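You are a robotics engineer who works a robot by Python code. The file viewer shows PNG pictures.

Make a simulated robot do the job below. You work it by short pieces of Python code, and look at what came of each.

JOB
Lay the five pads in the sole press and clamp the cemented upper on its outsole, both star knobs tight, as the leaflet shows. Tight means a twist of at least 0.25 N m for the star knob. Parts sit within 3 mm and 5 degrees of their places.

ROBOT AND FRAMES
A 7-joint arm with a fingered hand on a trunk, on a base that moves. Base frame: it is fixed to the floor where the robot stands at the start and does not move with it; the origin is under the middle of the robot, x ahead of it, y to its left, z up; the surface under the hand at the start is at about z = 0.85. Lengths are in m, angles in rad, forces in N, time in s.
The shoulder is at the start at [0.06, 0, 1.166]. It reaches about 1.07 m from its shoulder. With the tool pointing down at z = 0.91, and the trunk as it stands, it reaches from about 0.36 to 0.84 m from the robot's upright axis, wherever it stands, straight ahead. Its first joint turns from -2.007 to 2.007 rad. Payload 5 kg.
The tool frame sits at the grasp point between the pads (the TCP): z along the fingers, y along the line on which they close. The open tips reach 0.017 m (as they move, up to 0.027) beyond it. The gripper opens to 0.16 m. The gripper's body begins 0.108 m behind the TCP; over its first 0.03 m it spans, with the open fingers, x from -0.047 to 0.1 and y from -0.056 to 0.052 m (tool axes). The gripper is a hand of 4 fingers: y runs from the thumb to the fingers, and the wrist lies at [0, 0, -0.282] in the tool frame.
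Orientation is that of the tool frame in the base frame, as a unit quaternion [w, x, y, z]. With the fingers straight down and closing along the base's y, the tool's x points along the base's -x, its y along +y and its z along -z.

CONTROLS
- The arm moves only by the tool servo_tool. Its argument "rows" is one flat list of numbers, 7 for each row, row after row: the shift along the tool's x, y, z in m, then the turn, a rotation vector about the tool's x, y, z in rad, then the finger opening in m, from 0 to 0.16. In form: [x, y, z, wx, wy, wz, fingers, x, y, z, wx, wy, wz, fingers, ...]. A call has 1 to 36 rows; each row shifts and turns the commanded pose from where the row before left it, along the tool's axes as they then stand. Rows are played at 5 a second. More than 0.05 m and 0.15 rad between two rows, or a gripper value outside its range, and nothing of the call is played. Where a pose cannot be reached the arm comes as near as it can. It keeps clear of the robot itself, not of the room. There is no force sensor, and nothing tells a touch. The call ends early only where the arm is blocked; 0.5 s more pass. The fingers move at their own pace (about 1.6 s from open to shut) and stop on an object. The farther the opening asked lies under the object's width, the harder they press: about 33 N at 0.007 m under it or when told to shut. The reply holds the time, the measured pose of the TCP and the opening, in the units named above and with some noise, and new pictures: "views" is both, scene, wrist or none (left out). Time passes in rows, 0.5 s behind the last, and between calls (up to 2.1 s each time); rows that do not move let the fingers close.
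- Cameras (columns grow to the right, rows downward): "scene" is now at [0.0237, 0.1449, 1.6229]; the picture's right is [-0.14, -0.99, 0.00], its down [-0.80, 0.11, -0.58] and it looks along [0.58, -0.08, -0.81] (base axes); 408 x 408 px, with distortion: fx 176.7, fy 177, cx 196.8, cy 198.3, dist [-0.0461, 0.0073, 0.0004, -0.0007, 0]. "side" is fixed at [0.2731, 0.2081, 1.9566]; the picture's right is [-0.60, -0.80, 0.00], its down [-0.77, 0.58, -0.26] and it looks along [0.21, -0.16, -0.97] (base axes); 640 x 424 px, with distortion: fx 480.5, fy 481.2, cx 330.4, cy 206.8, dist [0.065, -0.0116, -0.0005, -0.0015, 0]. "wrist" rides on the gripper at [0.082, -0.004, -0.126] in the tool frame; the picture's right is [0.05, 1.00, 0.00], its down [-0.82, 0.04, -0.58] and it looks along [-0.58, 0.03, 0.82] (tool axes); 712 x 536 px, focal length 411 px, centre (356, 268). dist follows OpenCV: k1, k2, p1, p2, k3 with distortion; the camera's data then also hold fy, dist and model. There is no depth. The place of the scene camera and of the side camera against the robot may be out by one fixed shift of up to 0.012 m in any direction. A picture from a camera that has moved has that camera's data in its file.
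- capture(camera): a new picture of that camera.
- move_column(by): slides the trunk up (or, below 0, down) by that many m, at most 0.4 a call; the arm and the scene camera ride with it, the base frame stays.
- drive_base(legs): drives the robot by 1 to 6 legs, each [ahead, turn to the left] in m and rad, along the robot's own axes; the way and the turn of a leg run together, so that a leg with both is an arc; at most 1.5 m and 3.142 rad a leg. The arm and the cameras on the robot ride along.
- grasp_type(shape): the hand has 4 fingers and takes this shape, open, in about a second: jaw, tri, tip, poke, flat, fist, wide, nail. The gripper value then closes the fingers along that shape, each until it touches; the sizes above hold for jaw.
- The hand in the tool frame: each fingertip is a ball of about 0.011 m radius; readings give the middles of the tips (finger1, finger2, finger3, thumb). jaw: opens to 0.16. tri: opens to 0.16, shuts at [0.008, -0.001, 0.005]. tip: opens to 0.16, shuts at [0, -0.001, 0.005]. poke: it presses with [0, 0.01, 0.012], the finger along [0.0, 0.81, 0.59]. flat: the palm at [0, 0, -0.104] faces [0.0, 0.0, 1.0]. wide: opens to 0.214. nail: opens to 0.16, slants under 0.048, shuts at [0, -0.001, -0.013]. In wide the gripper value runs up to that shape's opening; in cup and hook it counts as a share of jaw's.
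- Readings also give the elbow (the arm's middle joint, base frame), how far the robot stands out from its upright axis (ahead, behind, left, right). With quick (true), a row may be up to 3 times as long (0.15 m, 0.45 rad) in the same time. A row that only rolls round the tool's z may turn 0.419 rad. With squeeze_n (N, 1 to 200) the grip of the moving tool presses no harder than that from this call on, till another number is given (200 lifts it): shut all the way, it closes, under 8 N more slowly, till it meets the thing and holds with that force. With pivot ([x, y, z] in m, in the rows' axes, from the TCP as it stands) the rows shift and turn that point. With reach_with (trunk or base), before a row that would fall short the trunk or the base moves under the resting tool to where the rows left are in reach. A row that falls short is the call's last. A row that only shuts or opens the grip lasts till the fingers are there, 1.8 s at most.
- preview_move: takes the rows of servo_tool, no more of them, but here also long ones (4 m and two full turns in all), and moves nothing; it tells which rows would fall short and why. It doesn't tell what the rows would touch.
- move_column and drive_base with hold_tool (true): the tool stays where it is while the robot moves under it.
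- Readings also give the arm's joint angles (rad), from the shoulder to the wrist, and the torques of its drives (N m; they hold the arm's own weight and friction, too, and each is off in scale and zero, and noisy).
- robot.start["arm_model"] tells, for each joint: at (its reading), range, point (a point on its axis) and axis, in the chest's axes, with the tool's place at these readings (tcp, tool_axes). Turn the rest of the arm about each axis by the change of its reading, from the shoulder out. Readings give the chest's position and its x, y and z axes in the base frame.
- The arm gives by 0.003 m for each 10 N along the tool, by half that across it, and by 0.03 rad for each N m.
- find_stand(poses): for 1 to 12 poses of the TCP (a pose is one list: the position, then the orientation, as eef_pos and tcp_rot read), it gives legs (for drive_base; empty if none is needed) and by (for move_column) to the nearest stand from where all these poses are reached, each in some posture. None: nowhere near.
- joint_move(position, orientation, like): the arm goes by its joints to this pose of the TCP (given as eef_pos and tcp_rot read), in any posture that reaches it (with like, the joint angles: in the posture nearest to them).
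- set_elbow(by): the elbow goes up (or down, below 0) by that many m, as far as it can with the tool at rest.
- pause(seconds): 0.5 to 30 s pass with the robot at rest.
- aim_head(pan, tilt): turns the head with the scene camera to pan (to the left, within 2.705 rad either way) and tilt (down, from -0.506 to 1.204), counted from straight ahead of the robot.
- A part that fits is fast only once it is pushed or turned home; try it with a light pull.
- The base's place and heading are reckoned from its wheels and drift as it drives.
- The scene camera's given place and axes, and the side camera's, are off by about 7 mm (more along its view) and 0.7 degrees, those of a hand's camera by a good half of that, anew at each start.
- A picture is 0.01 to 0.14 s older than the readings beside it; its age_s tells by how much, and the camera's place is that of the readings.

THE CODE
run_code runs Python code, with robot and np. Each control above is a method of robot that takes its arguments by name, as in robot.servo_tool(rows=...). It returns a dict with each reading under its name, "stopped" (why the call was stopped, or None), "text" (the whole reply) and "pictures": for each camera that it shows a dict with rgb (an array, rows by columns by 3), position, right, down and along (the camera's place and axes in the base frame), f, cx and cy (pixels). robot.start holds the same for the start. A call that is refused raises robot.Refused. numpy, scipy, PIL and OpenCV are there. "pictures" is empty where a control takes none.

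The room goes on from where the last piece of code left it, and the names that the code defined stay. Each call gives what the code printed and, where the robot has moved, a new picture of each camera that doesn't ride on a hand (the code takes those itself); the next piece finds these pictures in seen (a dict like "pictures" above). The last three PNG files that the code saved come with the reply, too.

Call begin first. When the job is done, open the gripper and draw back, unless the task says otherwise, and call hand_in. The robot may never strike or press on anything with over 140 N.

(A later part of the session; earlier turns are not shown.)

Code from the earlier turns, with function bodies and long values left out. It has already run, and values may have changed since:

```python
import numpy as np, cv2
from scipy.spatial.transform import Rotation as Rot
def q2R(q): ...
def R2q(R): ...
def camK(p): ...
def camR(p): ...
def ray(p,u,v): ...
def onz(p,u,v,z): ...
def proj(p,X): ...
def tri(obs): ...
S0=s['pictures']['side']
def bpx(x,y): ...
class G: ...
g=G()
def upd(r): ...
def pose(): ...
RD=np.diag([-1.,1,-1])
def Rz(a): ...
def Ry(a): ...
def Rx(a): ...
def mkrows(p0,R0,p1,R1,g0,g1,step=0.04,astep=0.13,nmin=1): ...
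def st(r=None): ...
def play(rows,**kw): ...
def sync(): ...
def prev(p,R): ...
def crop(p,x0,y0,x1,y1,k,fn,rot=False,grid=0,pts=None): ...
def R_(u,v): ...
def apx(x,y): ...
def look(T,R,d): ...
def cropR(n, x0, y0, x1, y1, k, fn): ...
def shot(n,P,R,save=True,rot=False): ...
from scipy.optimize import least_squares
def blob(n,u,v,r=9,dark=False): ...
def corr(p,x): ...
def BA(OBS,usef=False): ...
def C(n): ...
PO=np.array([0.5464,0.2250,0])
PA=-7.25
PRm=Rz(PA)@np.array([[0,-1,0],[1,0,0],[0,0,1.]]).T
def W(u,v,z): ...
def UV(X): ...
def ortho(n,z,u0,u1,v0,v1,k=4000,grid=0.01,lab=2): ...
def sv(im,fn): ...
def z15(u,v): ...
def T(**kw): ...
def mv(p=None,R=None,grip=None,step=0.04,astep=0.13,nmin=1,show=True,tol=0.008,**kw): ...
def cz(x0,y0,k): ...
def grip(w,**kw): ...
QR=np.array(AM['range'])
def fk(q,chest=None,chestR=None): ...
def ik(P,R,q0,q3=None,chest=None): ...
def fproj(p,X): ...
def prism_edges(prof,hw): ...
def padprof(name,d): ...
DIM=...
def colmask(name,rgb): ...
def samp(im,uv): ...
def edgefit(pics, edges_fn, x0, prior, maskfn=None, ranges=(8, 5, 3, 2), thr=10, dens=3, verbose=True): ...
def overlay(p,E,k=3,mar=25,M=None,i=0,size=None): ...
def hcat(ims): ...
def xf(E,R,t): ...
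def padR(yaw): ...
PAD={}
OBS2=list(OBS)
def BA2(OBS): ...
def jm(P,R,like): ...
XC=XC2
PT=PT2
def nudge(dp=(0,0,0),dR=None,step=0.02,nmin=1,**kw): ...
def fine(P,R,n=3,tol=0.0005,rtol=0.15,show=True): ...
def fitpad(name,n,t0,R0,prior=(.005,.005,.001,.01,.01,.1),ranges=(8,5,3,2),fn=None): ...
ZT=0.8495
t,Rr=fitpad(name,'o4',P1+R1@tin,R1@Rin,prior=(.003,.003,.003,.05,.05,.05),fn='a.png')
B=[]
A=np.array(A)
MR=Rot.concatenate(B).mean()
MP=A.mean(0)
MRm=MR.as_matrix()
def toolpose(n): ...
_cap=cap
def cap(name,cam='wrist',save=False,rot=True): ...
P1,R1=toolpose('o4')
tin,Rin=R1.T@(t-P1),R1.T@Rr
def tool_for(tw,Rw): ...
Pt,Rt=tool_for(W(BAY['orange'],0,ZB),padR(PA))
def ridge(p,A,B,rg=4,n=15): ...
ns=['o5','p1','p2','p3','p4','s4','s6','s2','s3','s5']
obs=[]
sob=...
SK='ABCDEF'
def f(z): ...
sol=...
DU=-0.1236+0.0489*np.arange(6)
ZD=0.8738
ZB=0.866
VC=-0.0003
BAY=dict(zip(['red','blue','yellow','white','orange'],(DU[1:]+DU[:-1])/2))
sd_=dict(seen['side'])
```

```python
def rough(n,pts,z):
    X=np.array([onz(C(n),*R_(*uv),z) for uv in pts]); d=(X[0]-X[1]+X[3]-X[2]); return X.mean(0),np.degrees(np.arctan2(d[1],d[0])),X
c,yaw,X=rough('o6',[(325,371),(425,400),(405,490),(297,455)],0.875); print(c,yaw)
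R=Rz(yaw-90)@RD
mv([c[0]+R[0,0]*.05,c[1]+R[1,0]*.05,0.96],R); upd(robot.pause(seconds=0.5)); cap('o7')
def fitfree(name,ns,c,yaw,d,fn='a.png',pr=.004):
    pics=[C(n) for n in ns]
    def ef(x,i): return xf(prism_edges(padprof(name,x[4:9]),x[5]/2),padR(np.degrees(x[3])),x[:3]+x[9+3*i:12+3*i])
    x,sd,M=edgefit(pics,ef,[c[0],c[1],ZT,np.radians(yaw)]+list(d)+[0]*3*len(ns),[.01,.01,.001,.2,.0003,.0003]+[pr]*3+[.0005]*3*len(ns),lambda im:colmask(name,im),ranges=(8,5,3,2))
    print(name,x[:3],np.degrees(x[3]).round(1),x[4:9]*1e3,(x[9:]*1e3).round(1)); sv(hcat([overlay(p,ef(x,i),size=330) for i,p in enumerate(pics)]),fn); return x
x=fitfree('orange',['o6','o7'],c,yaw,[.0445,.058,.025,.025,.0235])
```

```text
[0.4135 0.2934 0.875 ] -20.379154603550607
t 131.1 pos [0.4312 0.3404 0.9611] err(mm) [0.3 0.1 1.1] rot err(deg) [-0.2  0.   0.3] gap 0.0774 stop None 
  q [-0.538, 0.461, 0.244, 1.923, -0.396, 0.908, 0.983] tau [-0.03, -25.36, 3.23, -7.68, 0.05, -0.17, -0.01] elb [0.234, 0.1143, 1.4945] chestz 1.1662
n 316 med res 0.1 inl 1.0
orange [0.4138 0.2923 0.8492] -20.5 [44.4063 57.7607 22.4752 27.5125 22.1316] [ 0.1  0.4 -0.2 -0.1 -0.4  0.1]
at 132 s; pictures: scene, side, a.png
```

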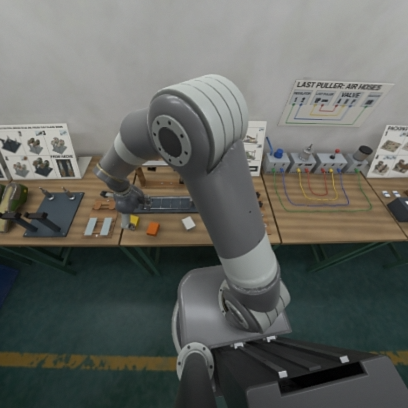

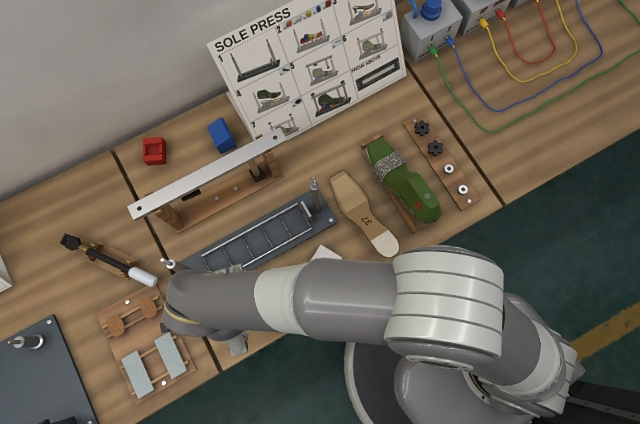

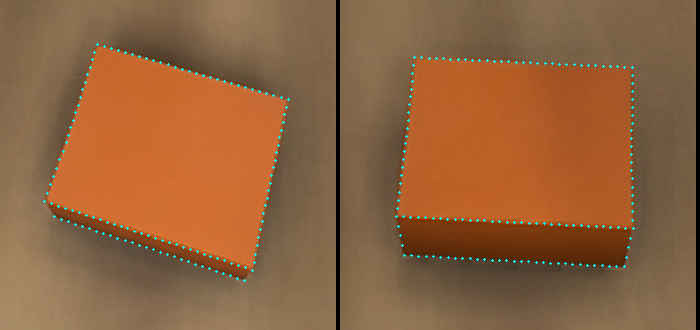

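```python
DIM['orange']=[.0444,.0578,.0226,.0278,.0228]
def graspR(padyaw,side,lean):
    # side -1: camera on the heel side, fingers far; +1: camera on the toe side. lean>0: wrist leans to the heel
    Pr=padR(padyaw); return Rot.from_rotvec(Pr[:,1]*np.radians(-lean)).as_matrix()@Rz(padyaw+90*side)@RD
def inhand(name,n,fn=None,prior=(.003,.003,.003,.05,.05,.05)):
    global tin,Rin
    P1,R1=toolpose(n); t,Rr=fitpad(name,n,P1+R1@tin,R1@Rin,prior=prior,fn=fn); t2,R2=R1.T@(t-P1),R1.T@Rr
    print('  in hand',(t2*1e3).round(1),'moved',((t2-tin)*1e3).round(1),np.degrees(Rot.from_matrix(R2@Rin.T).as_rotvec()).round(1)); tin,Rin=t2,R2; return t,Rr
name='orange'; c=np.array([x[0],x[1],ZT]); yaw=np.degrees(x[3]); R=graspR(yaw,-1,4)
BALL=np.array([0,0.0005,0.005])
P=c+[0,0,0.0165]-R@BALL
mv(P+[0,0,0.05],R,step=0.02,show=False); mv(P+[0,0,0.012],step=0.012,show=False); mv(P,step=0.005)
cap('o2'); t,Rr=fitpad(name,'o2',c,padR(yaw)); P1,R1=toolpose('o2'); tin,Rin=R1.T@(t-P1),R1.T@Rr; print(tin)
grip(0.046,squeeze_n=25); upd(robot.pause(seconds=0.5)); print(g.r['fingertips'])
cap('o3'); inhand(name,'o3')
nudge([0,0,0.008],step=0.004); cap('o4'); inhand(name,'o4')
upd(robot.pause(seconds=4)); cap('o5',save=True); inhand(name,'o5'); print(g.r['fingertips'])
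```

```text
t 134.9 pos [0.4131 0.293  0.87  ] err(mm) [-0.4  0.2 -1. ] rot err(deg) [-0.   0.   0.1] gap 0.0774 stop None 
  q [-0.557, 0.578, 0.182, 2.037, -0.412, 0.709, 1.08] tau [-0.64, -25.47, 2.55, -5.4, -0.11, 0.02, 0.05] elb [0.2619, 0.1349, 1.4701] chestz 1.1662
n 245 med res 0.08 inl 1.0
orange at [0.4134 0.2922 0.8487] UV [ -49.8 -140.4  848.7] euler [-20.7    0.27  -0.83] sd [0.1 0.1 0.1 3.3 5.7 3.4]
[-0.0008  0.0012  0.0227]
gap 0.0494 [[0.03, 0.0332, 0.0058], [0.0001, 0.0393, 0.0073], [-0.0301, 0.0263, 0.0045], [0.0, -0.0358, 0.0031]]
[[0.0293, 0.0315, 0.0053], [0.0003, 0.0401, 0.0068], [-0.0301, 0.0282, 0.0049], [-0.0004, -0.034, 0.0032]]
n 232 med res 0.11 inl 1.0
orange at [0.4157 0.2898 0.8495] UV [ -47.8 -137.8  849.5] euler [-20.42   2.02  -0.47] sd [0.1 0.1 0.2 3.8 7.3 4.3]
  in hand [-0.8  3.8 21.4] moved [ 0.1  2.6 -1.4] [ 1.8 -0.4 -0.3]
n 233 med res 0.12 inl 0.99
orange at [0.4174 0.2908 0.8566] UV [ -49.  -136.3  856.6] euler [-20.48   1.91  -0.77] sd [0.2 0.1 0.2 3.9 7.8 4.7]
  in hand [-0.8  4.3 22.1] moved [-0.   0.5  0.7] [-0.2 -0.2  0.1]
n 233 med res 0.13 inl 0.99
orange at [0.4175 0.2908 0.8565] UV [ -49.  -136.2  856.5] euler [-20.38   1.82  -0.68] sd [0.2 0.1 0.2 3.8 7.7 4.6]
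  in hand [-0.8  4.4 22.1] moved [-0.   0.1  0. ] [-0.1  0.1 -0.1]
[[0.0295, 0.0315, 0.0061], [-0.0004, 0.0411, 0.0069], [-0.0306, 0.0284, 0.0059], [-0.0005, -0.0357, 0.0046]]
at 142 s; pictures: scene, side, o5.png
```

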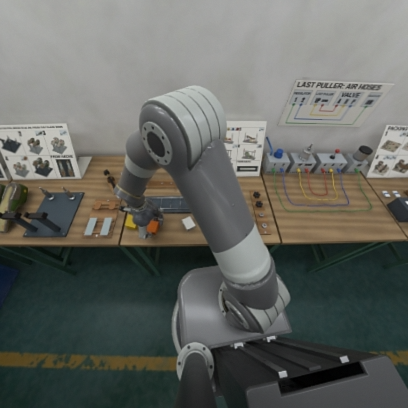

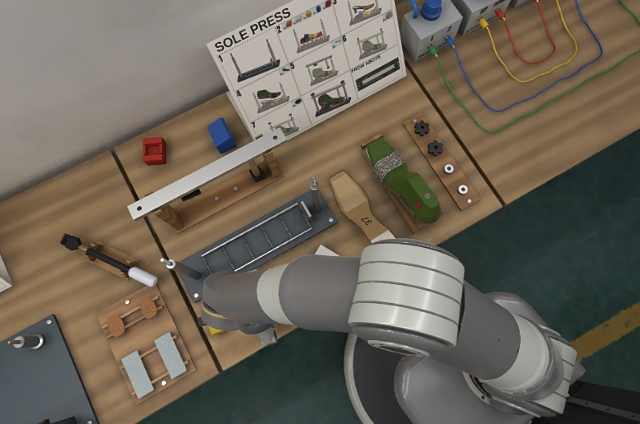

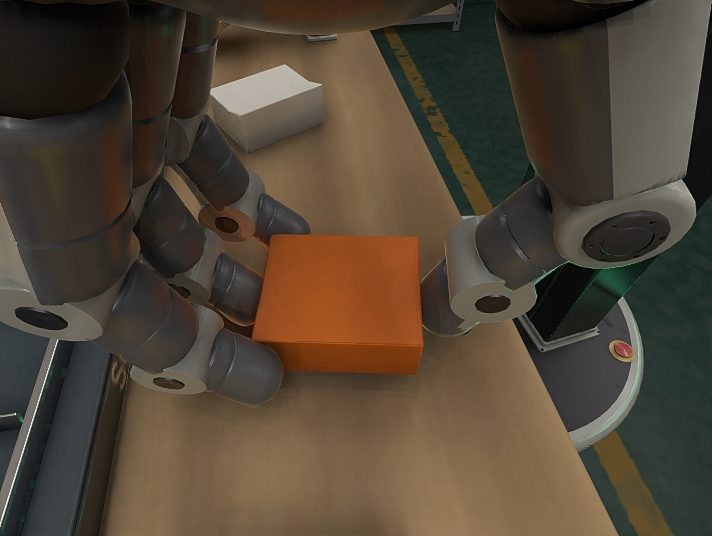

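```python
p=C('o5'); P1,R1=toolpose('o5')
def onx(uv,xx):
    o,d=ray(p,*R_(*uv)); o=R1.T@(o-P1); d=R1.T@d; return o+d*(xx-o[0])/d[0]
for nm,uv,xx in [('f1 distal',(167,383),.041),('f1 mid',(41,318),.043),('th distal',(492,304),.012),('th mid',(625,238),.015),('f3 distal',(227,225),-.019)]: print(nm,onx(uv,xx))
def capsule(a,b,r,n=None):
    a,b=np.array(a,float),np.array(b,float); n=n or int(np.linalg.norm(b-a)/0.008)+2
    return [np.r_[a+t*(b-a),r] for t in np.linspace(0,1,n)]
def handS(w,shape):
    S=[]
    for i,xx in enumerate((.03,0,-.03)):
        spare=(shape=='tip' and i!=1) or (shape=='tri' and i==2)
        y=w/2+0.011
        if spare: pts=[(xx,.04,-.125),(xx,.092,-.068),(xx,.112,-.04),(xx,.124,-.014)]
        else: pts=[(xx,.04,-.125),(xx,.083,-.05),(xx,min(.088,y+.025),-.015),(xx,y,.006)]
        S+=capsule(pts[0],pts[1],.016)+capsule(pts[1],pts[2],.014)+capsule(pts[2],pts[3],.011)
    y=-w/2-0.011; pts=[(0,-.04,-.125),(0,-.088,-.05),(0,max(-.09,y-.02),-.018),(0,y,.004)]
    S+=capsule(pts[0],pts[1],.019)+capsule(pts[1],pts[2],.015)+capsule(pts[2],pts[3],.011)
    for xx in (-.025,0,.025):
        for yy in (-.03,0,.027):
            for zz in (-.142,-.129): S.append(np.array([xx,yy,zz,.025]))
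    S+=capsule((0,0,-.16),(0,0,-.21),.036)+capsule((.05,-.004,-.14),(.082,-.004,-.14),.022)+capsule((.082,-.014,-.13),(.082,.006,-.13),.022)
    return np.array(S)
def armS(q,chest=None):
    P,R,pts,ax=fk(q,chest); w=pts[5]
    S=capsule(w+ax[5]*.06,P-R[:,2]*.21,.042)+capsule(w+ax[5]*.045,w+ax[5]*.055,.058)+capsule(w+ax[5]*.02,pts[4],.058,12)+capsule(pts[4],pts[3],.07,4)
    return np.array(S)
def allS(P,R,w,shape,q=None):
    H=handS(w,shape); S=np.c_[H[:,:3]@R.T+P,H[:,3]]
    return S if q is None else np.vstack([S,armS(q)])
def boxd(X,lo,hi):
    lo,hi=np.array(lo),np.array(hi); d=np.maximum(lo-X,X-hi); return np.linalg.norm(np.maximum(d,0),axis=1)+np.minimum(d.max(1),0)
def cyld(X,u,v,r,z0,z1):
    d=np.c_[np.hypot(X[:,0]-u,X[:,1]-v)-r,np.maximum(z0-X[:,2],X[:,2]-z1)]; return np.linalg.norm(np.maximum(d,0),axis=1)+np.minimum(d.max(1),0)
OB={'postL':lambda X:cyld(X,-.1535,0,.009,.86,1.097),'postR':lambda X:cyld(X,.1562,0,.009,.86,1.097),'toestop':lambda X:boxd(X,[.122,-.021,.86],[.131,.021,.925]),
'bed':lambda X:boxd(X,[-.184,-.048,.8],[.181,.048,.868]),'rails':lambda X:boxd(X*[1,1,1],[-.125,-.036,.8],[.123,.036,.876]),'table':lambda X:X[:,2]-ZT,'wall':lambda X:.399-X[:,1],
'upL':lambda X:boxd(X,[-.15,.119,.8],[-.132,.171,1.02]),'upR':lambda X:boxd(X,[.105,.119,.8],[.123,.171,1.02]),'bar':lambda X:boxd(X,[-.185,.126,.97],[.16,.162,1.018]),'rod':lambda X:boxd(X,[.058,.13,.8],[.088,.16,1.0]),
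'leaflet':lambda X:np.maximum(np.maximum(.106-X[:,0],X[:,2]-1.125),-((X[:,1]-.16)*.9-(X[:,2]-.85)*.436)),'upper':lambda X:boxd(X,[.33,-.17,.8],[.42,.085,1.02]),'sole':lambda X:boxd(X,[.2,-.19,.8],[.29,.06,.93])}
def clear(P,R,w,shape,q=None,n=4,skip=()):
    S=allS(P,R,w,shape,q); X=(S[:,:3]-PO)@PRm
    d={k:(f(X)-S[:,3]).min() for k,f in OB.items() if k not in skip}
    return [(k,round(v*1e3)) for k,v in sorted(d.items(),key=lambda kv:kv[1])[:n]]
h=g.pics['h1']; qh=[-1.239,-0.031,-0.677,1.88,-0.469,1.524,0.243]; S=allS(*h['tcp'],0.075,'jaw',qh)
im=cv2.resize(h['rgb'][20:220,80:260],None,fx=5,fy=5,interpolation=cv2.INTER_CUBIC); m=np.zeros(im.shape[:2],'u1')
for s_ in S:
    for dv in np.random.RandomState(0).randn(60,3):
        pass
    uv=proj(h,s_[:3]+np.random.RandomState(0).randn(200,3)/np.linalg.norm(np.random.RandomState(0).randn(200,3),axis=1)[:,None]*s_[3])
    cv2.fillConvexPoly(m,cv2.convexHull(((uv-[80,20]+.5)*5).astype('i4')),255)
cv2.drawContours(im,cv2.findContours(m,cv2.RETR_LIST,cv2.CHAIN_APPROX_NONE)[0],-1,(0,255,255),1); sv(im,'a.png')
for lean in (22,26,30):
  for q3 in (0.2,0.6):
    R=graspR(PA,1,lean); P=W(BAY['orange'],0,0.886)-R@BALL; q,e=ik(P,R,[-0.2,.6,q3,1.8,-.5,.9,-2.6]); print('place',lean,q.round(2),clear(P,R,.066,'tip',q,skip=('rails','bed')))
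    R=graspR(-15,1,lean); P=np.array([.41,.23,.866])-R@BALL; q,e=ik(P,R,[-0.2,.6,q3,1.8,-.5,.9,-2.6]); print('  pick',q.round(2),clear(P,R,.078,'tip',q))
```

```text
f1 distal [ 0.041   0.0502 -0.0156]
f1 mid [ 0.043   0.0588 -0.0572]
th distal [ 0.012  -0.0439 -0.0177]
th mid [ 0.015  -0.0639 -0.055 ]
f3 distal [-0.019   0.0475 -0.0143]
place 22 [-0.29  0.69  0.2   1.82 -0.86  1.11 -2.46] [('postR', 3), ('rod', 23), ('toestop', 23), ('upR', 23)]
  pick [-0.56  0.67  0.2   1.94 -0.71  1.08 -2.12] [('table', 5), ('bed', 11), ('rails', 15), ('postL', 80)]
place 22 [ 0.01  0.78  0.6   1.82 -1.19  1.29 -2.32] [('postR', 3), ('rod', 23), ('toestop', 23), ('upR', 23)]
  pick [-0.24  0.76  0.6   1.94 -1.04  1.22 -1.93] [('table', 5), ('bed', 11), ('rails', 15), ('postL', 82)]
place 26 [-0.32  0.72  0.2   1.78 -0.92  1.2  -2.44] [('postR', 14), ('rod', 23), ('toestop', 23), ('table', 25)]
  pick [-0.58  0.71  0.2   1.89 -0.75  1.18 -2.13] [('table', 5), ('bed', 10), ('rails', 15), ('postL', 71)]
place 26 [-0.02  0.81  0.6   1.78 -1.26  1.38 -2.32] [('postR', 14), ('rod', 23), ('toestop', 23), ('table', 25)]
  pick [-0.26  0.8   0.6   1.89 -1.09  1.33 -1.95] [('table', 5), ('bed', 10), ('rails', 15), ('postL', 73)]
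place 30 [-0.35  0.76  0.2   1.74 -0.99  1.29 -2.43] [('rod', 22), ('toestop', 23), ('table', 25), ('postR', 25)]
  pick [-0.6   0.75  0.2   1.83 -0.8   1.28 -2.14] [('table', 5), ('bed', 9), ('rails', 14), ('postL', 65)]
place 30 [-0.05  0.85  0.6   1.74 -1.32  1.48 -2.33] [('rod', 22), ('toestop', 23), ('table', 25), ('postR', 25)]
  pick [-0.29  0.85  0.6   1.83 -1.14  1.44 -1.98] [('table', 5), ('bed', 9), ('rails', 14), ('postL', 66)]
at 142 s; pictures: a.png
```

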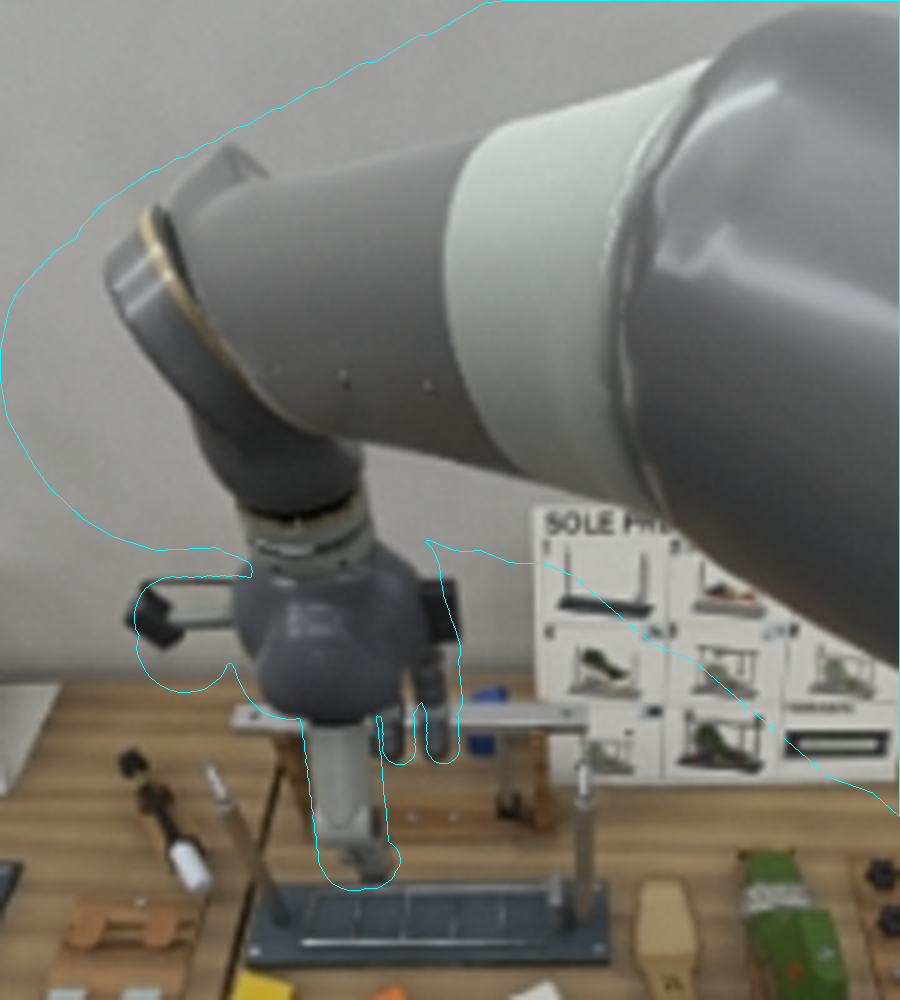

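```python
def handS(w,shape):
    S=[]
    for i,xx in enumerate((.03,0,-.03)):
        spare=(shape=='tip' and i!=1) or (shape=='tri' and i==2)
        y=w/2+0.011
        if spare: pts=[(xx,.04,-.125),(xx,.08,-.066),(xx,.108,-.036),(xx,.124,-.014)]
        else: pts=[(xx,.04,-.125),(xx,.062+.1*(w-.05),-.057),(xx,min(.088,y+.019),-.015),(xx,y,.006)]
        S+=capsule(pts[0],pts[1],.016)+capsule(pts[1],pts[2],.014)+capsule(pts[2],pts[3],.011)
    y=-w/2-0.011; pts=[(0,-.04,-.125),(0,-.066-.15*(w-.05),-.055),(0,max(-.09,y-.01),-.018),(0,y,.004)]
    S+=capsule(pts[0],pts[1],.019)+capsule(pts[1],pts[2],.015)+capsule(pts[2],pts[3],.011)
    for xx in (-.025,0,.025):
        for yy in (-.03,0,.027):
            for zz in (-.142,-.129): S.append(np.array([xx,yy,zz,.025]))
    S+=capsule((0,0,-.16),(0,0,-.21),.036)+capsule((.05,-.004,-.14),(.084,-.004,-.14),.022)+capsule((.082,-.014,-.13),(.082,.006,-.13),.022)
    return np.array(S)
def armS(q,chest=None):
    P,R,pts,ax=fk(q,chest); w=pts[5]
    return np.array(capsule(w+ax[5]*.03,P-R[:,2]*.21,.04)+capsule(w,w+ax[5]*.025,.05)+capsule(w,pts[4],.052,12)+capsule(pts[4],pts[3],.07,4))
Pt,Rt=tool_for(np.array([.405,.235,ZT+0.008]),padR(-12))
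mv(Pt,Rt,step=0.012); cap('t'); t,Rr=inhand(name,'t')
mv(Pt-[0,0,0.0075],step=0.003,show=False); grip(0.08); cap('t'); P1,R1=toolpose('t'); t,Rr=fitpad(name,'t',t-[0,0,.0075],Rr)
mv(g.cp+[0,0,0.08],step=0.02,show=False)
mv([0.41,0.22,1.16],Rz(-100)@RD,show=False)
upd(robot.grasp_type(shape='tip')); g.grip=0.16; grip(0.08)
mv(None,Rz(-10)@RD,show=False); mv(None,Rz(78)@RD)
```

```text
t 143.0 pos [0.3988 0.2397 0.8784] err(mm) [-1.8  1.8 -1.1] rot err(deg) [-0.3  0.3 -0.1] gap 0.0477 stop None 
  q [-0.473, 0.476, 0.192, 2.203, -0.431, 0.595, 0.953] tau [0.6, -23.52, 2.42, -5.16, 0.03, -0.08, 0.03] elb [0.2438, 0.1039, 1.4916] chestz 1.1662
n 233 med res 0.1 inl 1.0
orange at [0.4056 0.2362 0.8568] UV [   6.7 -141.1  856.8] euler [-12.33   0.31  -0.24] sd [0.1 0.1 0.2 3.3 7.6 4.2]
  in hand [-0.8  4.3 22.1] moved [ 0.  -0.1 -0.1] [ 0.1 -0.   0.1]
gap 0.0873 [[0.03, 0.0551, 0.0065], [0.0001, 0.0658, 0.0049], [-0.0306, 0.0595, 0.0053], [0.0003, -0.0523, 0.0042]]
n 95 med res 0.1 inl 1.0
orange at [0.4049 0.2323 0.8494] UV [  10.6 -141.3  849.4] euler [-9.73  0.45 -1.47] sd [4.9 0.9 0.3 3.9 9.3 7.7]
gap 0.0803 [[0.0294, 0.1226, -0.0127], [0.0004, 0.05, 0.0061], [-0.0299, 0.1253, -0.0147], [-0.0008, -0.0524, 0.0047]]
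t 157.8 pos [0.4089 0.2205 1.161 ] err(mm) [-1.1  0.5  1. ] rot err(deg) [ 0.2 -0.   0.1] gap 0.0802 stop None 
  q [-0.344, -0.016, 0.216, 1.974, -0.394, 1.398, -2.773] tau [-0.35, -15.09, 1.2, -10.18, 0.08, 0.0, 0.08] elb [0.0885, 0.0207, 1.554] chestz 1.1662
at 158 s; pictures: scene, side
```

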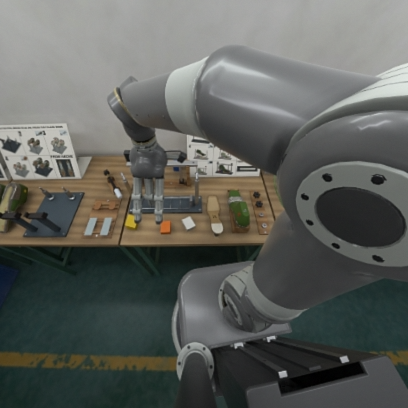

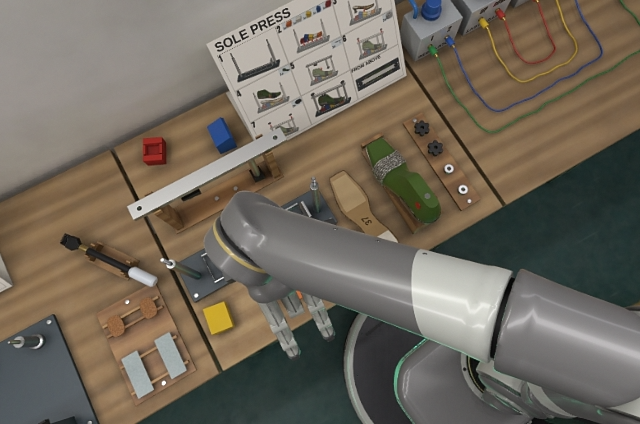

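```python
c=np.array([.405,.233,ZT]); yaw=-11
R=graspR(yaw,1,27); P=c+[0,0,0.0165]-R@BALL
mv(P+[0,0,0.2],R); mv(P+[0,0,0.06],R,step=0.03); upd(robot.pause(seconds=0.5))
cap('o1',save=True); t,Rr=fitpad(name,'o1',c,padR(yaw),ranges=(14,8,5,3,2),fn='a.png')
```

```text
t 159.0 pos [0.4044 0.2363 1.0694] err(mm) [-1.5  1.2 -1.1] rot err(deg) [-0.2  0.1 -0. ] gap 0.0802 stop None 
  q [-0.539, 0.374, 0.286, 1.822, -0.853, 1.669, -2.487] tau [0.43, -23.21, 2.42, -7.99, -0.24, 0.41, 0.01] elb [0.204, 0.1, 1.5128] chestz 1.1662
t 160.4 pos [0.4033 0.2358 0.9308] err(mm) [-2.6  0.7  0.3] rot err(deg) [-0.2  0.1 -0. ] gap 0.0802 stop None 
  q [-0.548, 0.597, 0.279, 1.906, -0.822, 1.326, -2.215] tau [0.17, -25.93, 3.57, -6.02, -0.1, 0.57, -0.04] elb [0.2668, 0.1384, 1.4663] chestz 1.1662
n 132 med res 0.1 inl 1.0
orange at [0.4125 0.2332 0.8482] UV [   8.8 -133.8  848.2] euler [-5.84  0.07 -0.2 ] sd [0.2 0.2 0.4 8.7 9.5 3.5]
at 161 s; pictures: scene, side, o1.png, a.png
```

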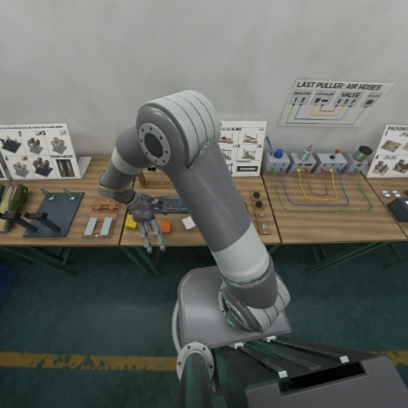

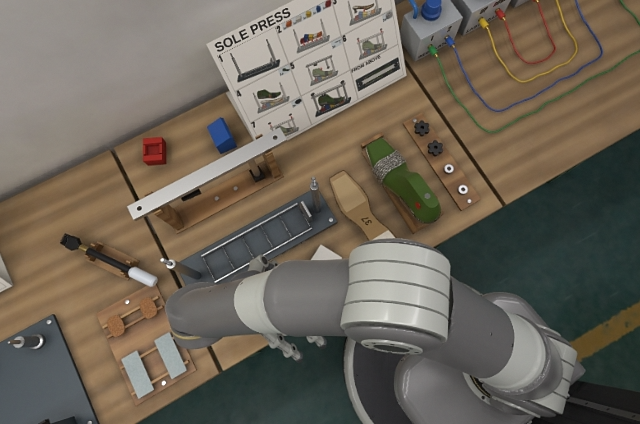

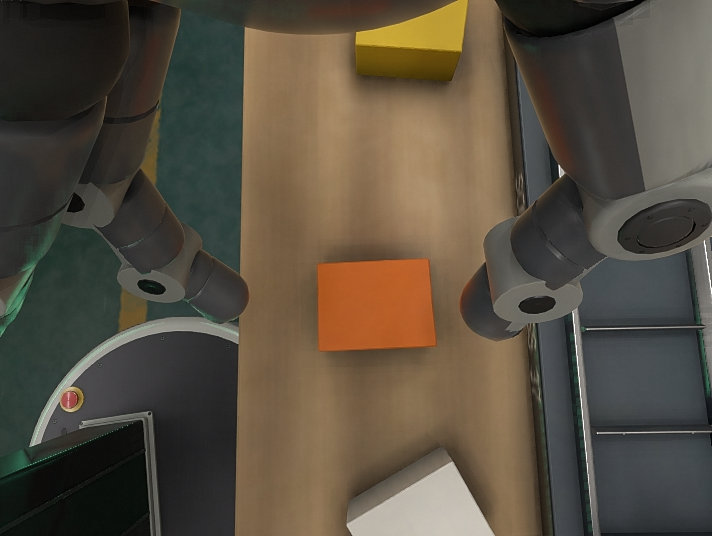

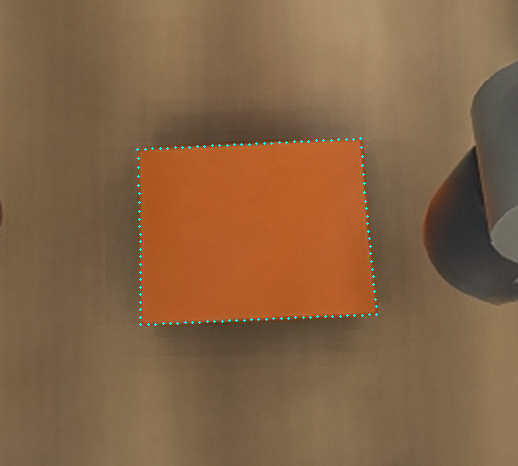

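```python
def yawof(Rr): return float(np.degrees(np.arctan2(Rr[1,1],Rr[0,1])))
def pinch(name,t,Rr,side,lean,h,du=0,cmd=0.046,sq=20):
    global tin,Rin
    yaw=yawof(Rr); c=np.array([t[0],t[1],ZT]); R=graspR(yaw,side,lean); P=c+padR(yaw)@[du,0,h]-R@BALL
    mv(np.r_[P[:2],max(g.cp[2],P[2]+.02)],R,step=0.02,show=False); mv(P+[0,0,0.012],step=0.012,show=False); mv(P,step=0.005)
    cap('o2'); t,Rr=fitpad(name,'o2',c,padR(yaw)); P1,R1=toolpose('o2'); tin,Rin=R1.T@(t-P1),R1.T@Rr; print(tin)
    grip(0.064); grip(cmd,squeeze_n=sq); upd(robot.pause(seconds=0.5)); print(g.r['fingertips'])
    cap('o3'); inhand(name,'o3')
    nudge([0,0,0.008],step=0.004); cap('o4'); inhand(name,'o4')
    upd(robot.pause(seconds=3)); cap('o5',save=True); inhand(name,'o5'); print(g.r['fingertips'])
pinch(name,t,Rr,1,27,0.0155,du=0.001)
```

```text
t 163.7 pos [0.4122 0.2354 0.8695] err(mm) [-1.  1.  0.] rot err(deg) [-0.1  0.   0.1] gap 0.0801 stop None 
  q [-0.562, 0.716, 0.265, 1.906, -0.878, 1.187, -2.159] tau [0.0, -27.58, 3.4, -4.89, -0.12, 0.56, 0.01] elb [0.2902, 0.1585, 1.4333] chestz 1.1662
n 189 med res 0.13 inl 0.98
orange at [0.4132 0.2332 0.8485] UV [   8.7 -133.1  848.5] euler [-5.97 -0.09  0.31] sd [0.2 0.2 0.2 7.1 8.1 2.2]
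[-0.0093  0.0008  0.0188]
gap 0.0641 [[0.029, 0.1256, -0.0147], [0.0002, 0.0433, 0.0071], [-0.0304, 0.1235, -0.0148], [0.0001, -0.0447, 0.0041]]
gap 0.0548 [[0.029, 0.1256, -0.0147], [0.0004, 0.0384, 0.0073], [-0.03, 0.1238, -0.0146], [-0.0008, -0.0417, 0.0042]]
[[0.0296, 0.1163, -0.0069], [-0.0007, 0.0348, 0.0051], [-0.0303, 0.1163, -0.0079], [-0.0004, -0.04, 0.0041]]
n 189 med res 0.14 inl 0.99
orange at [0.4142 0.2332 0.8488] UV [   8.5 -132.2  848.8] euler [-5.87  0.   -0.07] sd [ 0.3  0.2  0.2  9.7 13.5  2.2]
  in hand [-9.4 -0.2 18.5] moved [-0.1 -1.  -0.3] [-0.   0.4 -0.1]
n 189 med res 0.15 inl 0.97
orange at [0.4137 0.2334 0.8571] UV [   8.4 -132.7  857.1] euler [-5.91 -0.09 -0.14] sd [ 0.3  0.2  0.2  9.9 13.5  2.2]
  in hand [-9.2 -0.2 18.3] moved [ 0.2 -0.  -0.2] [0.2 0.  0.1]
n 189 med res 0.15 inl 0.99
orange at [0.4139 0.2335 0.8569] UV [   8.3 -132.5  856.9] euler [-5.93 -0.35  0.05] sd [ 0.3  0.2  0.2 10.1 13.8  2.3]
  in hand [-9.4 -0.3 18.4] moved [-0.2 -0.   0.1] [ 0.2 -0.2  0.1]
[[0.0298, 0.0942, 0.0043], [-0.0007, 0.0348, 0.0051], [-0.0299, 0.0948, 0.0041], [0.0006, -0.0391, 0.0031]]
at 170 s; pictures: scene, side, o5.png
```

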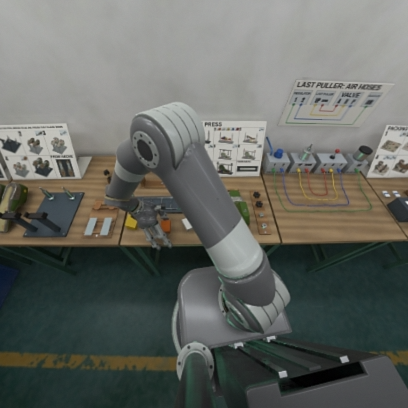

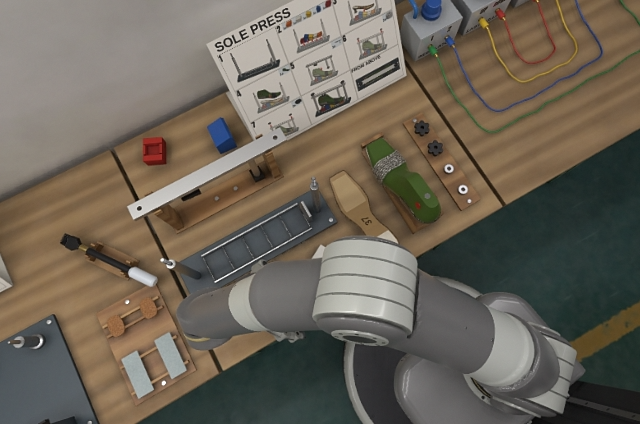

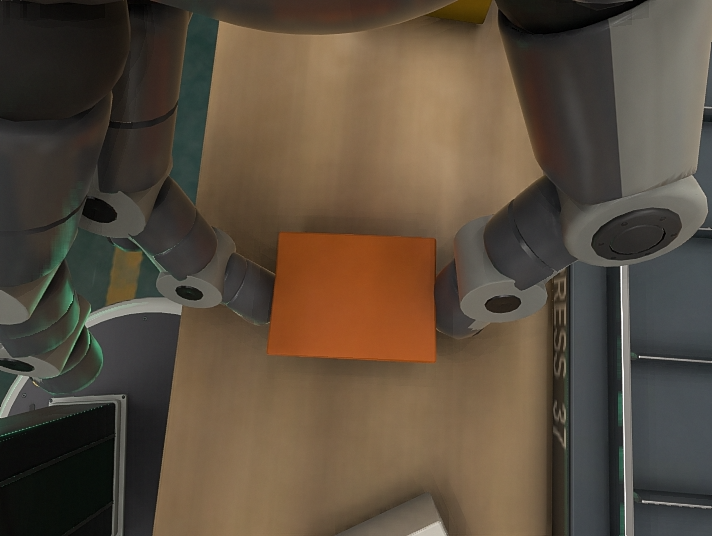

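```python
nudge([0,0,0.015],step=0.008); print(g.r['fingertips'])
for i in range(4):
    upd(robot.pause(seconds=2)); print(g.r['time_s'],g.r['finger_gap'],g.r['fingertips'])
cap('o5',save=True); inhand(name,'o5')
print(g.r['text'])
```

```text
[[0.0298, 0.0942, 0.0043], [-0.0007, 0.0348, 0.0051], [-0.0299, 0.0948, 0.0041], [0.0006, -0.0391, 0.0031]]
172.8 0.0519 [[0.0298, 0.0942, 0.0043], [-0.0007, 0.0348, 0.0051], [-0.0299, 0.0948, 0.0041], [0.0006, -0.0391, 0.0031]]
174.8 0.0519 [[0.0298, 0.0942, 0.0043], [-0.0007, 0.0348, 0.0051], [-0.0299, 0.0948, 0.0041], [0.0006, -0.0391, 0.0031]]
176.8 0.0519 [[0.0298, 0.0942, 0.0043], [-0.0007, 0.0348, 0.0051], [-0.0299, 0.0948, 0.0041], [0.0006, -0.0391, 0.0031]]
178.8 0.0519 [[0.0298, 0.0942, 0.0043], [-0.0007, 0.0348, 0.0051], [-0.0299, 0.0948, 0.0041], [0.0006, -0.0391, 0.0031]]
n 189 med res 0.14 inl 0.97
orange at [0.4127 0.2322 0.8725] UV [   9.7 -133.6  872.5] euler [-6.11 -0.46 -0.22] sd [ 0.3  0.2  0.2  9.7 13.4  2.2]
  in hand [-9.1 -0.3 18.2] moved [ 0.3 -0.1 -0.3] [0.  0.3 0.1]
time_s: 178.8
eef_pos: [0.4128, 0.2337, 0.8927]
tcp_rot: [-0.174, -0.653, 0.72, -0.157]
finger_gap: 0.0519
shape: tip
fingertips: [[0.0298, 0.0942, 0.0043], [-0.0007, 0.0348, 0.0051], [-0.0299, 0.0948, 0.0041], [0.0006, -0.0391, 0.0031]]
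joint angles: [-0.553, 0.667, 0.278, 1.915, -0.869, 1.229, -2.197]
joint torques: [-0.04, -27.09, 3.3, -5.84, -0.22, 0.72, -0.02]
elbow: [0.285, 0.1518, 1.4457]
trunk travel left (down, up): [-0.775, 0.215]
robot x, y, heading: [0.001, -0.0002, -0.003]
stands out: [0.503, 0.302, 0.431, 0.345]
chest position: [0.0005, -0.0008, 1.1662]
chest axes: [[1.0, 0.0, -0.0001], [0.0, 1.0, -0.0002], [0.0001, 0.0002, 1.0]]
head pan, tilt: [-0.14, 0.948]
at 179 s; pictures: scene, side, o5.png
```

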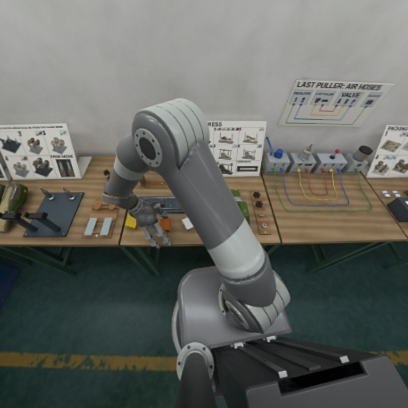

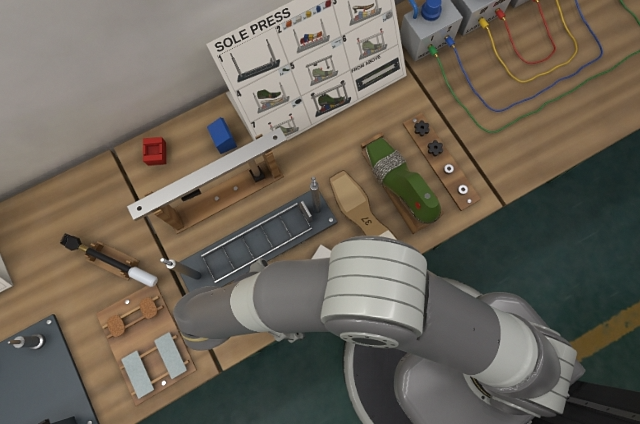

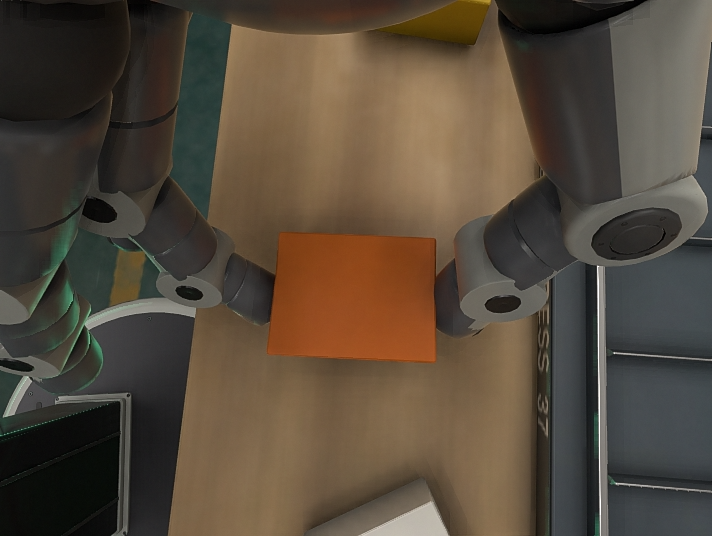

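```python
def pathclear(P,R,w=None,shape=None,skip=(),n=8,P0=None,R0=None):
    P0=g.cp if P0 is None else P0; R0=g.cR if R0 is None else R0
    q=np.array(g.r['joint angles']); best={}; rv=Rot.from_matrix(R0.T@R).as_rotvec()
    for t in np.linspace(0,1,n):
        p=P0+t*(np.array(P)-P0); Rr=R0@Rot.from_rotvec(rv*t).as_matrix(); q,e=ik(p,Rr,q)
        for k,v in clear(p,Rr,g.grip+.008 if w is None else w,shape or g.r['shape'],q,n=20,skip=skip): best[k]=min(best.get(k,999),v)
    o=sorted(best.items(),key=lambda kv:kv[1])[:4]; lim=np.minimum(q-QR[:,0],QR[:,1]-q).min()
    print('clear',o,'q',q.round(2),'lim',round(lim,2),'ikerr',round(e,3)); return o[0][1]
def smv(P,R=None,minc=5,skip=(),**kw):
    R=g.cR if R is None else R
    if pathclear(P,R,skip=skip)<minc: raise RuntimeError('too close')
    kw.setdefault('show',False); return mv(P,R,**kw)
def regpress(n,fn=None,js=range(6)):
    p=C(n); obs=[]
    for j in js:
        m=ridge(p,W(DU[j],-.024,ZD),W(DU[j],.024,ZD),rg=6)
        if m: obs.append((W(DU[j],-.024,ZD),W(DU[j],.024,ZD))+m)
    # base plate long edges: dark plate against wood
    im=cv2.GaussianBlur(p['rgb'].astype('f4'),(0,0),0.7); wood=im[...,0]-im[...,2]
    for sg in (-1,1):
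        zz=ZB if abs(UV(p['position'])[1])<.048 or sg*UV(p['position'])[1]<0 else ZT
        A,B=W(-.18,VC+sg*.048,zz),W(.178,VC+sg*.048,zz); t=np.linspace(0,1,90); X=A+t[:,None]*(B-A); zc=(X-p['position'])@p['along']; t=t[zc>.05]; uv=fproj(p,X[zc>.05])
        d=uv[-1]-uv[0]; nn=np.array([-d[1],d[0]])/np.linalg.norm(d); Xm=X[zc>.05][len(t)//2]
        if (fproj(p,Xm+PRm[:,1]*sg*.002)-fproj(p,Xm))@nn<0: nn=-nn
        s=np.arange(-8,8.01,.25); I=samp(wood,uv[:,None]+s[None,:,None]*nn); Gd=I[:,8:]-I[:,:-8]; k=Gd.argmax(1); off=s[4:-4][k]
        ok=(I[:,0]<0)&(I[:,-1]>25)&(Gd.max(1)>20)&(uv[:,0]>9)&(uv[:,0]<702)&(uv[:,1]>9)&(uv[:,1]<526)
        if ok.sum()>4: ok&=abs(off-np.median(off[ok]))<1.5; obs.append((A,B,t[ok],(uv+off[:,None]*nn)[ok],nn))
    def cc(z):
        q=dict(p); q['position']=p['position']+z[:3]; q['right'],q['down'],q['along']=(Rot.from_rotvec(z[3:]).as_matrix()@camR(p)).T; return q
    def res(z): return [((fproj(cc(z),A+t[:,None]*(B-A))-q)@nn) for A,B,t,q,nn in obs]
    sol=least_squares(lambda z:np.r_[np.concatenate(res(z))/1.0,z/np.array([.0012]*3+[.0015]*3)],np.zeros(6),x_scale=.001,loss='soft_l1')
    print('reg: cam shift uvz(mm)',(PRm.T@sol.x[:3]*1e3).round(1),'rot',(sol.x[3:]*1e3).round(1),'n',[len(o[2]) for o in obs],'res',[float(np.mean(r).round(1)) for r in res(sol.x)])
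    return cc(sol.x),sol.x
def padinpress(name,n,fn=None,prior=(.002,.002,.001,.02,.02,.03),js=range(6)):
    t,Rr=inhand(name,n,prior=prior); q,z=regpress(n,js=js); p=C(n); dR=Rot.from_rotvec(z[3:]).as_matrix()
    t2=q['position']+dR@(t-p['position']); R2=dR@Rr
    e=UV(t2)-[BAY[name],VC,ZB]; ang=Rot.from_matrix(PRm.T@R2).as_euler('zyx',degrees=True)
    print('PAD vs bay (mm)',(e*1e3).round(1),'yaw,pitch,roll',ang.round(2))
    if fn:
        E=xf(prism_edges(padprof(name,DIM[name]),DIM[name][1]/2),R2,t2)+[(W(DU[j],VC-.03,ZD),W(DU[j],VC+.03,ZD),None,None) for j in range(6) if abs(DU[j]-BAY[name])<.08]
        sv(overlay(q,E,k=2,mar=60),fn)
    return e,R2
Pt,Rt=tool_for(W(BAY[name],VC,ZB),padR(PA))
nudge([0,0,0.05]); smv(W(0.03,-0.03,0.95),Rt,step=0.02); smv(Pt+[0,0,0.06],Rt,step=0.015); smv(Pt+[0,0,0.022],Rt,step=0.01); upd(robot.pause(seconds=0.5)); st()
cap('o6'); e,R2=padinpress(name,'o6','a.png')
```

```text
clear [('postL', 50), ('rails', 56), ('bed', 63), ('bar', 70)] q [-0.38  0.67  0.3   1.7  -0.95  1.43 -2.48] lim 0.53 ikerr 0.0
clear [('postR', 15), ('toestop', 22), ('bar', 41), ('upR', 44)] q [-0.3   0.63  0.23  1.77 -0.94  1.33 -2.54] lim 0.46 ikerr 0.0
clear [('postR', 15), ('rails', 16), ('toestop', 18), ('bed', 24)] q [-0.33  0.7   0.2   1.77 -0.92  1.25 -2.49] lim 0.52 ikerr 0.0
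t 184.5 pos [0.5324 0.1292 0.9081] err(mm) [-1.4 -0.3 -0.2] rot err(deg) [-0.1 -0.4  0.2] gap 0.0519 stop None 
  q [-0.333, 0.689, 0.19, 1.785, -0.925, 1.241, -2.478] tau [-0.22, -29.51, 2.54, -6.45, -0.43, 0.51, -0.02] elb [0.3156, 0.0989, 1.4366] chestz 1.1662
n 189 med res 0.12 inl 0.9
orange at [0.5327 0.129  0.8884] UV [ 97.   -1.5 888.4] euler [-7.08 -0.13  0.11] sd [ 0.2  0.2  0.2  9.5 11.7  2.3]
  in hand [-9.1 -0.3 17.9] moved [-0.   0.1 -0.2] [-0.2 -0.2 -0.1]
reg: cam shift uvz(mm) [-0.8  0.6 -4.9] rot [ 4.2 -0.4  0.9] n [15, 15, 47, 45] res [-1.1, 0.9, -0.2, -0.2]
PAD vs bay (mm) [-1.  -0.6 17.6] yaw,pitch,roll [0.22 0.37 0.11]
at 184 s; pictures: scene, side, a.png
```

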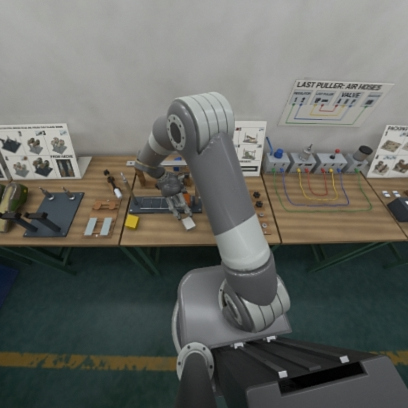

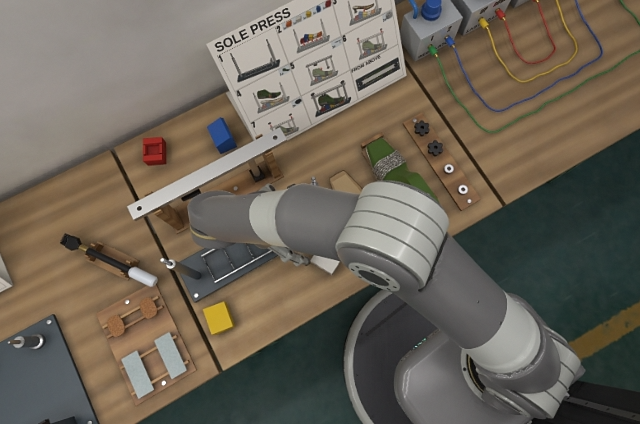

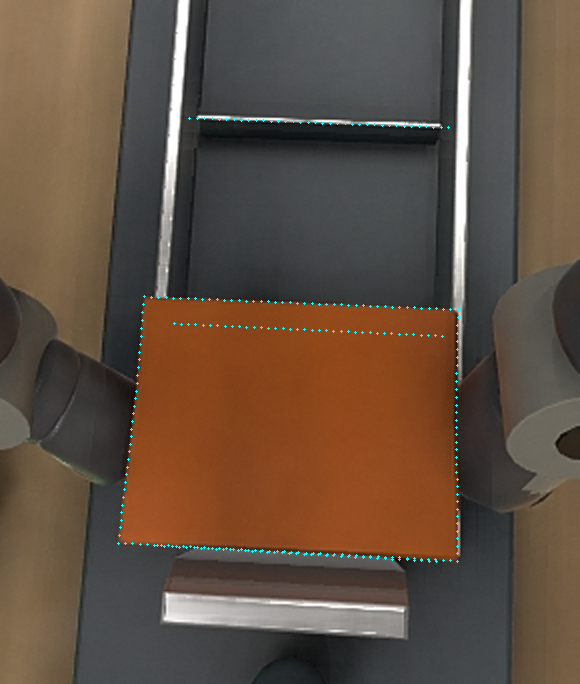

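```python
import inspect
HWB=0.049
def regpress(n,fn=None,js=range(6)):
    p=C(n); obs=[]
    for j in js:
        m=ridge(p,W(DU[j],-.024,ZD),W(DU[j],.024,ZD),rg=6)
        if m and len(m[0])>7: obs.append((W(DU[j],-.024,ZD),W(DU[j],.024,ZD))+m)
    im=cv2.GaussianBlur(p['rgb'].astype('f4'),(0,0),0.7); wood=im[...,0]-im[...,2]
    for sg in (-1,1):
        zz=ZB if sg*UV(p['position'])[1]<HWB else ZT
        A,B=W(-.18,VC+sg*HWB,zz),W(.178,VC+sg*HWB,zz); t=np.linspace(0,1,90); X=A+t[:,None]*(B-A); zc=(X-p['position'])@p['along']; t=t[zc>.05]; uv=fproj(p,X[zc>.05])
        d=uv[-1]-uv[0]; nn=np.array([-d[1],d[0]])/np.linalg.norm(d); Xm=X[zc>.05][len(t)//2]
        if (fproj(p,Xm+PRm[:,1]*sg*.002)-fproj(p,Xm))@nn<0: nn=-nn
        s=np.arange(-8,8.01,.25); I=samp(wood,uv[:,None]+s[None,:,None]*nn); Gd=I[:,8:]-I[:,:-8]; k=Gd.argmax(1); off=s[4:-4][k]
        ok=(I[:,0]<0)&(I[:,-1]>25)&(Gd.max(1)>20)&(uv[:,0]>9)&(uv[:,0]<702)&(uv[:,1]>9)&(uv[:,1]<526)
        if ok.sum()>4: ok&=abs(off-np.median(off[ok]))<1.5; obs.append((A,B,t[ok],(uv+off[:,None]*nn)[ok],nn))
    def cc(z):
        q=dict(p); q['position']=p['position']+z[:3]; q['right'],q['down'],q['along']=(Rot.from_rotvec(z[3:]).as_matrix()@camR(p)).T; return q
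    def res(z): return [((fproj(cc(z),A+t[:,None]*(B-A))-q)@nn) for A,B,t,q,nn in obs]
    sol=least_squares(lambda z:np.r_[np.concatenate([r*(3/np.sqrt(len(r))) for r in res(z)]),z/np.array([.0012,.0012,.0008]+[.0015]*3)],np.zeros(6),x_scale=.001)
    print('reg: cam shift uvz(mm)',(PRm.T@sol.x[:3]*1e3).round(1),'rot',(sol.x[3:]*1e3).round(1),'n',[len(o[2]) for o in obs],'res',[float(np.mean(r).round(1)) for r in res(sol.x)])
    return cc(sol.x),sol.x
for n in ['s4','s6']: regpress(n)
e,R2=padinpress(name,'o6')
sv(np.vstack([ortho('o6',z,-0.05,0.2,-0.06,0.06,k=4000) for z in (0.866,0.8738)]),'a.png')
```

```text
reg: cam shift uvz(mm) [ 0.4  0.1 -1. ] rot [0.2 0.1 0.1] n [15, 15, 15, 15, 15, 15, 86, 86] res [0.1, 0.1, -0.0, -0.1, -0.1, -0.0, -0.6, -0.6]
reg: cam shift uvz(mm) [-0.6 -0.6 -0.3] rot [0.5 0.4 0.2] n [14, 12, 12, 13, 14, 14, 88, 82] res [-0.2, 0.1, -0.0, -0.0, -0.0, 0.0, -0.5, -0.5]
n 189 med res 0.12 inl 0.9
orange at [0.5326 0.129  0.8884] UV [ 97.   -1.5 888.4] euler [-7.08 -0.07  0.16] sd [ 0.2  0.2  0.2  9.5 11.7  2.3]
  in hand [-9.1 -0.2 17.9] moved [-0.  0. -0.] [-0.1 -0.  -0. ]
reg: cam shift uvz(mm) [ 0.6  0.6 -0.7] rot [ 0.1 -0.2  0.5] n [15, 15, 47, 45] res [-0.2, 0.2, -0.2, -0.2]
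PAD vs bay (mm) [ 1.1 -0.6 21.7] yaw,pitch,roll [0.2  0.17 0.06]
at 184 s; pictures: a.png
```

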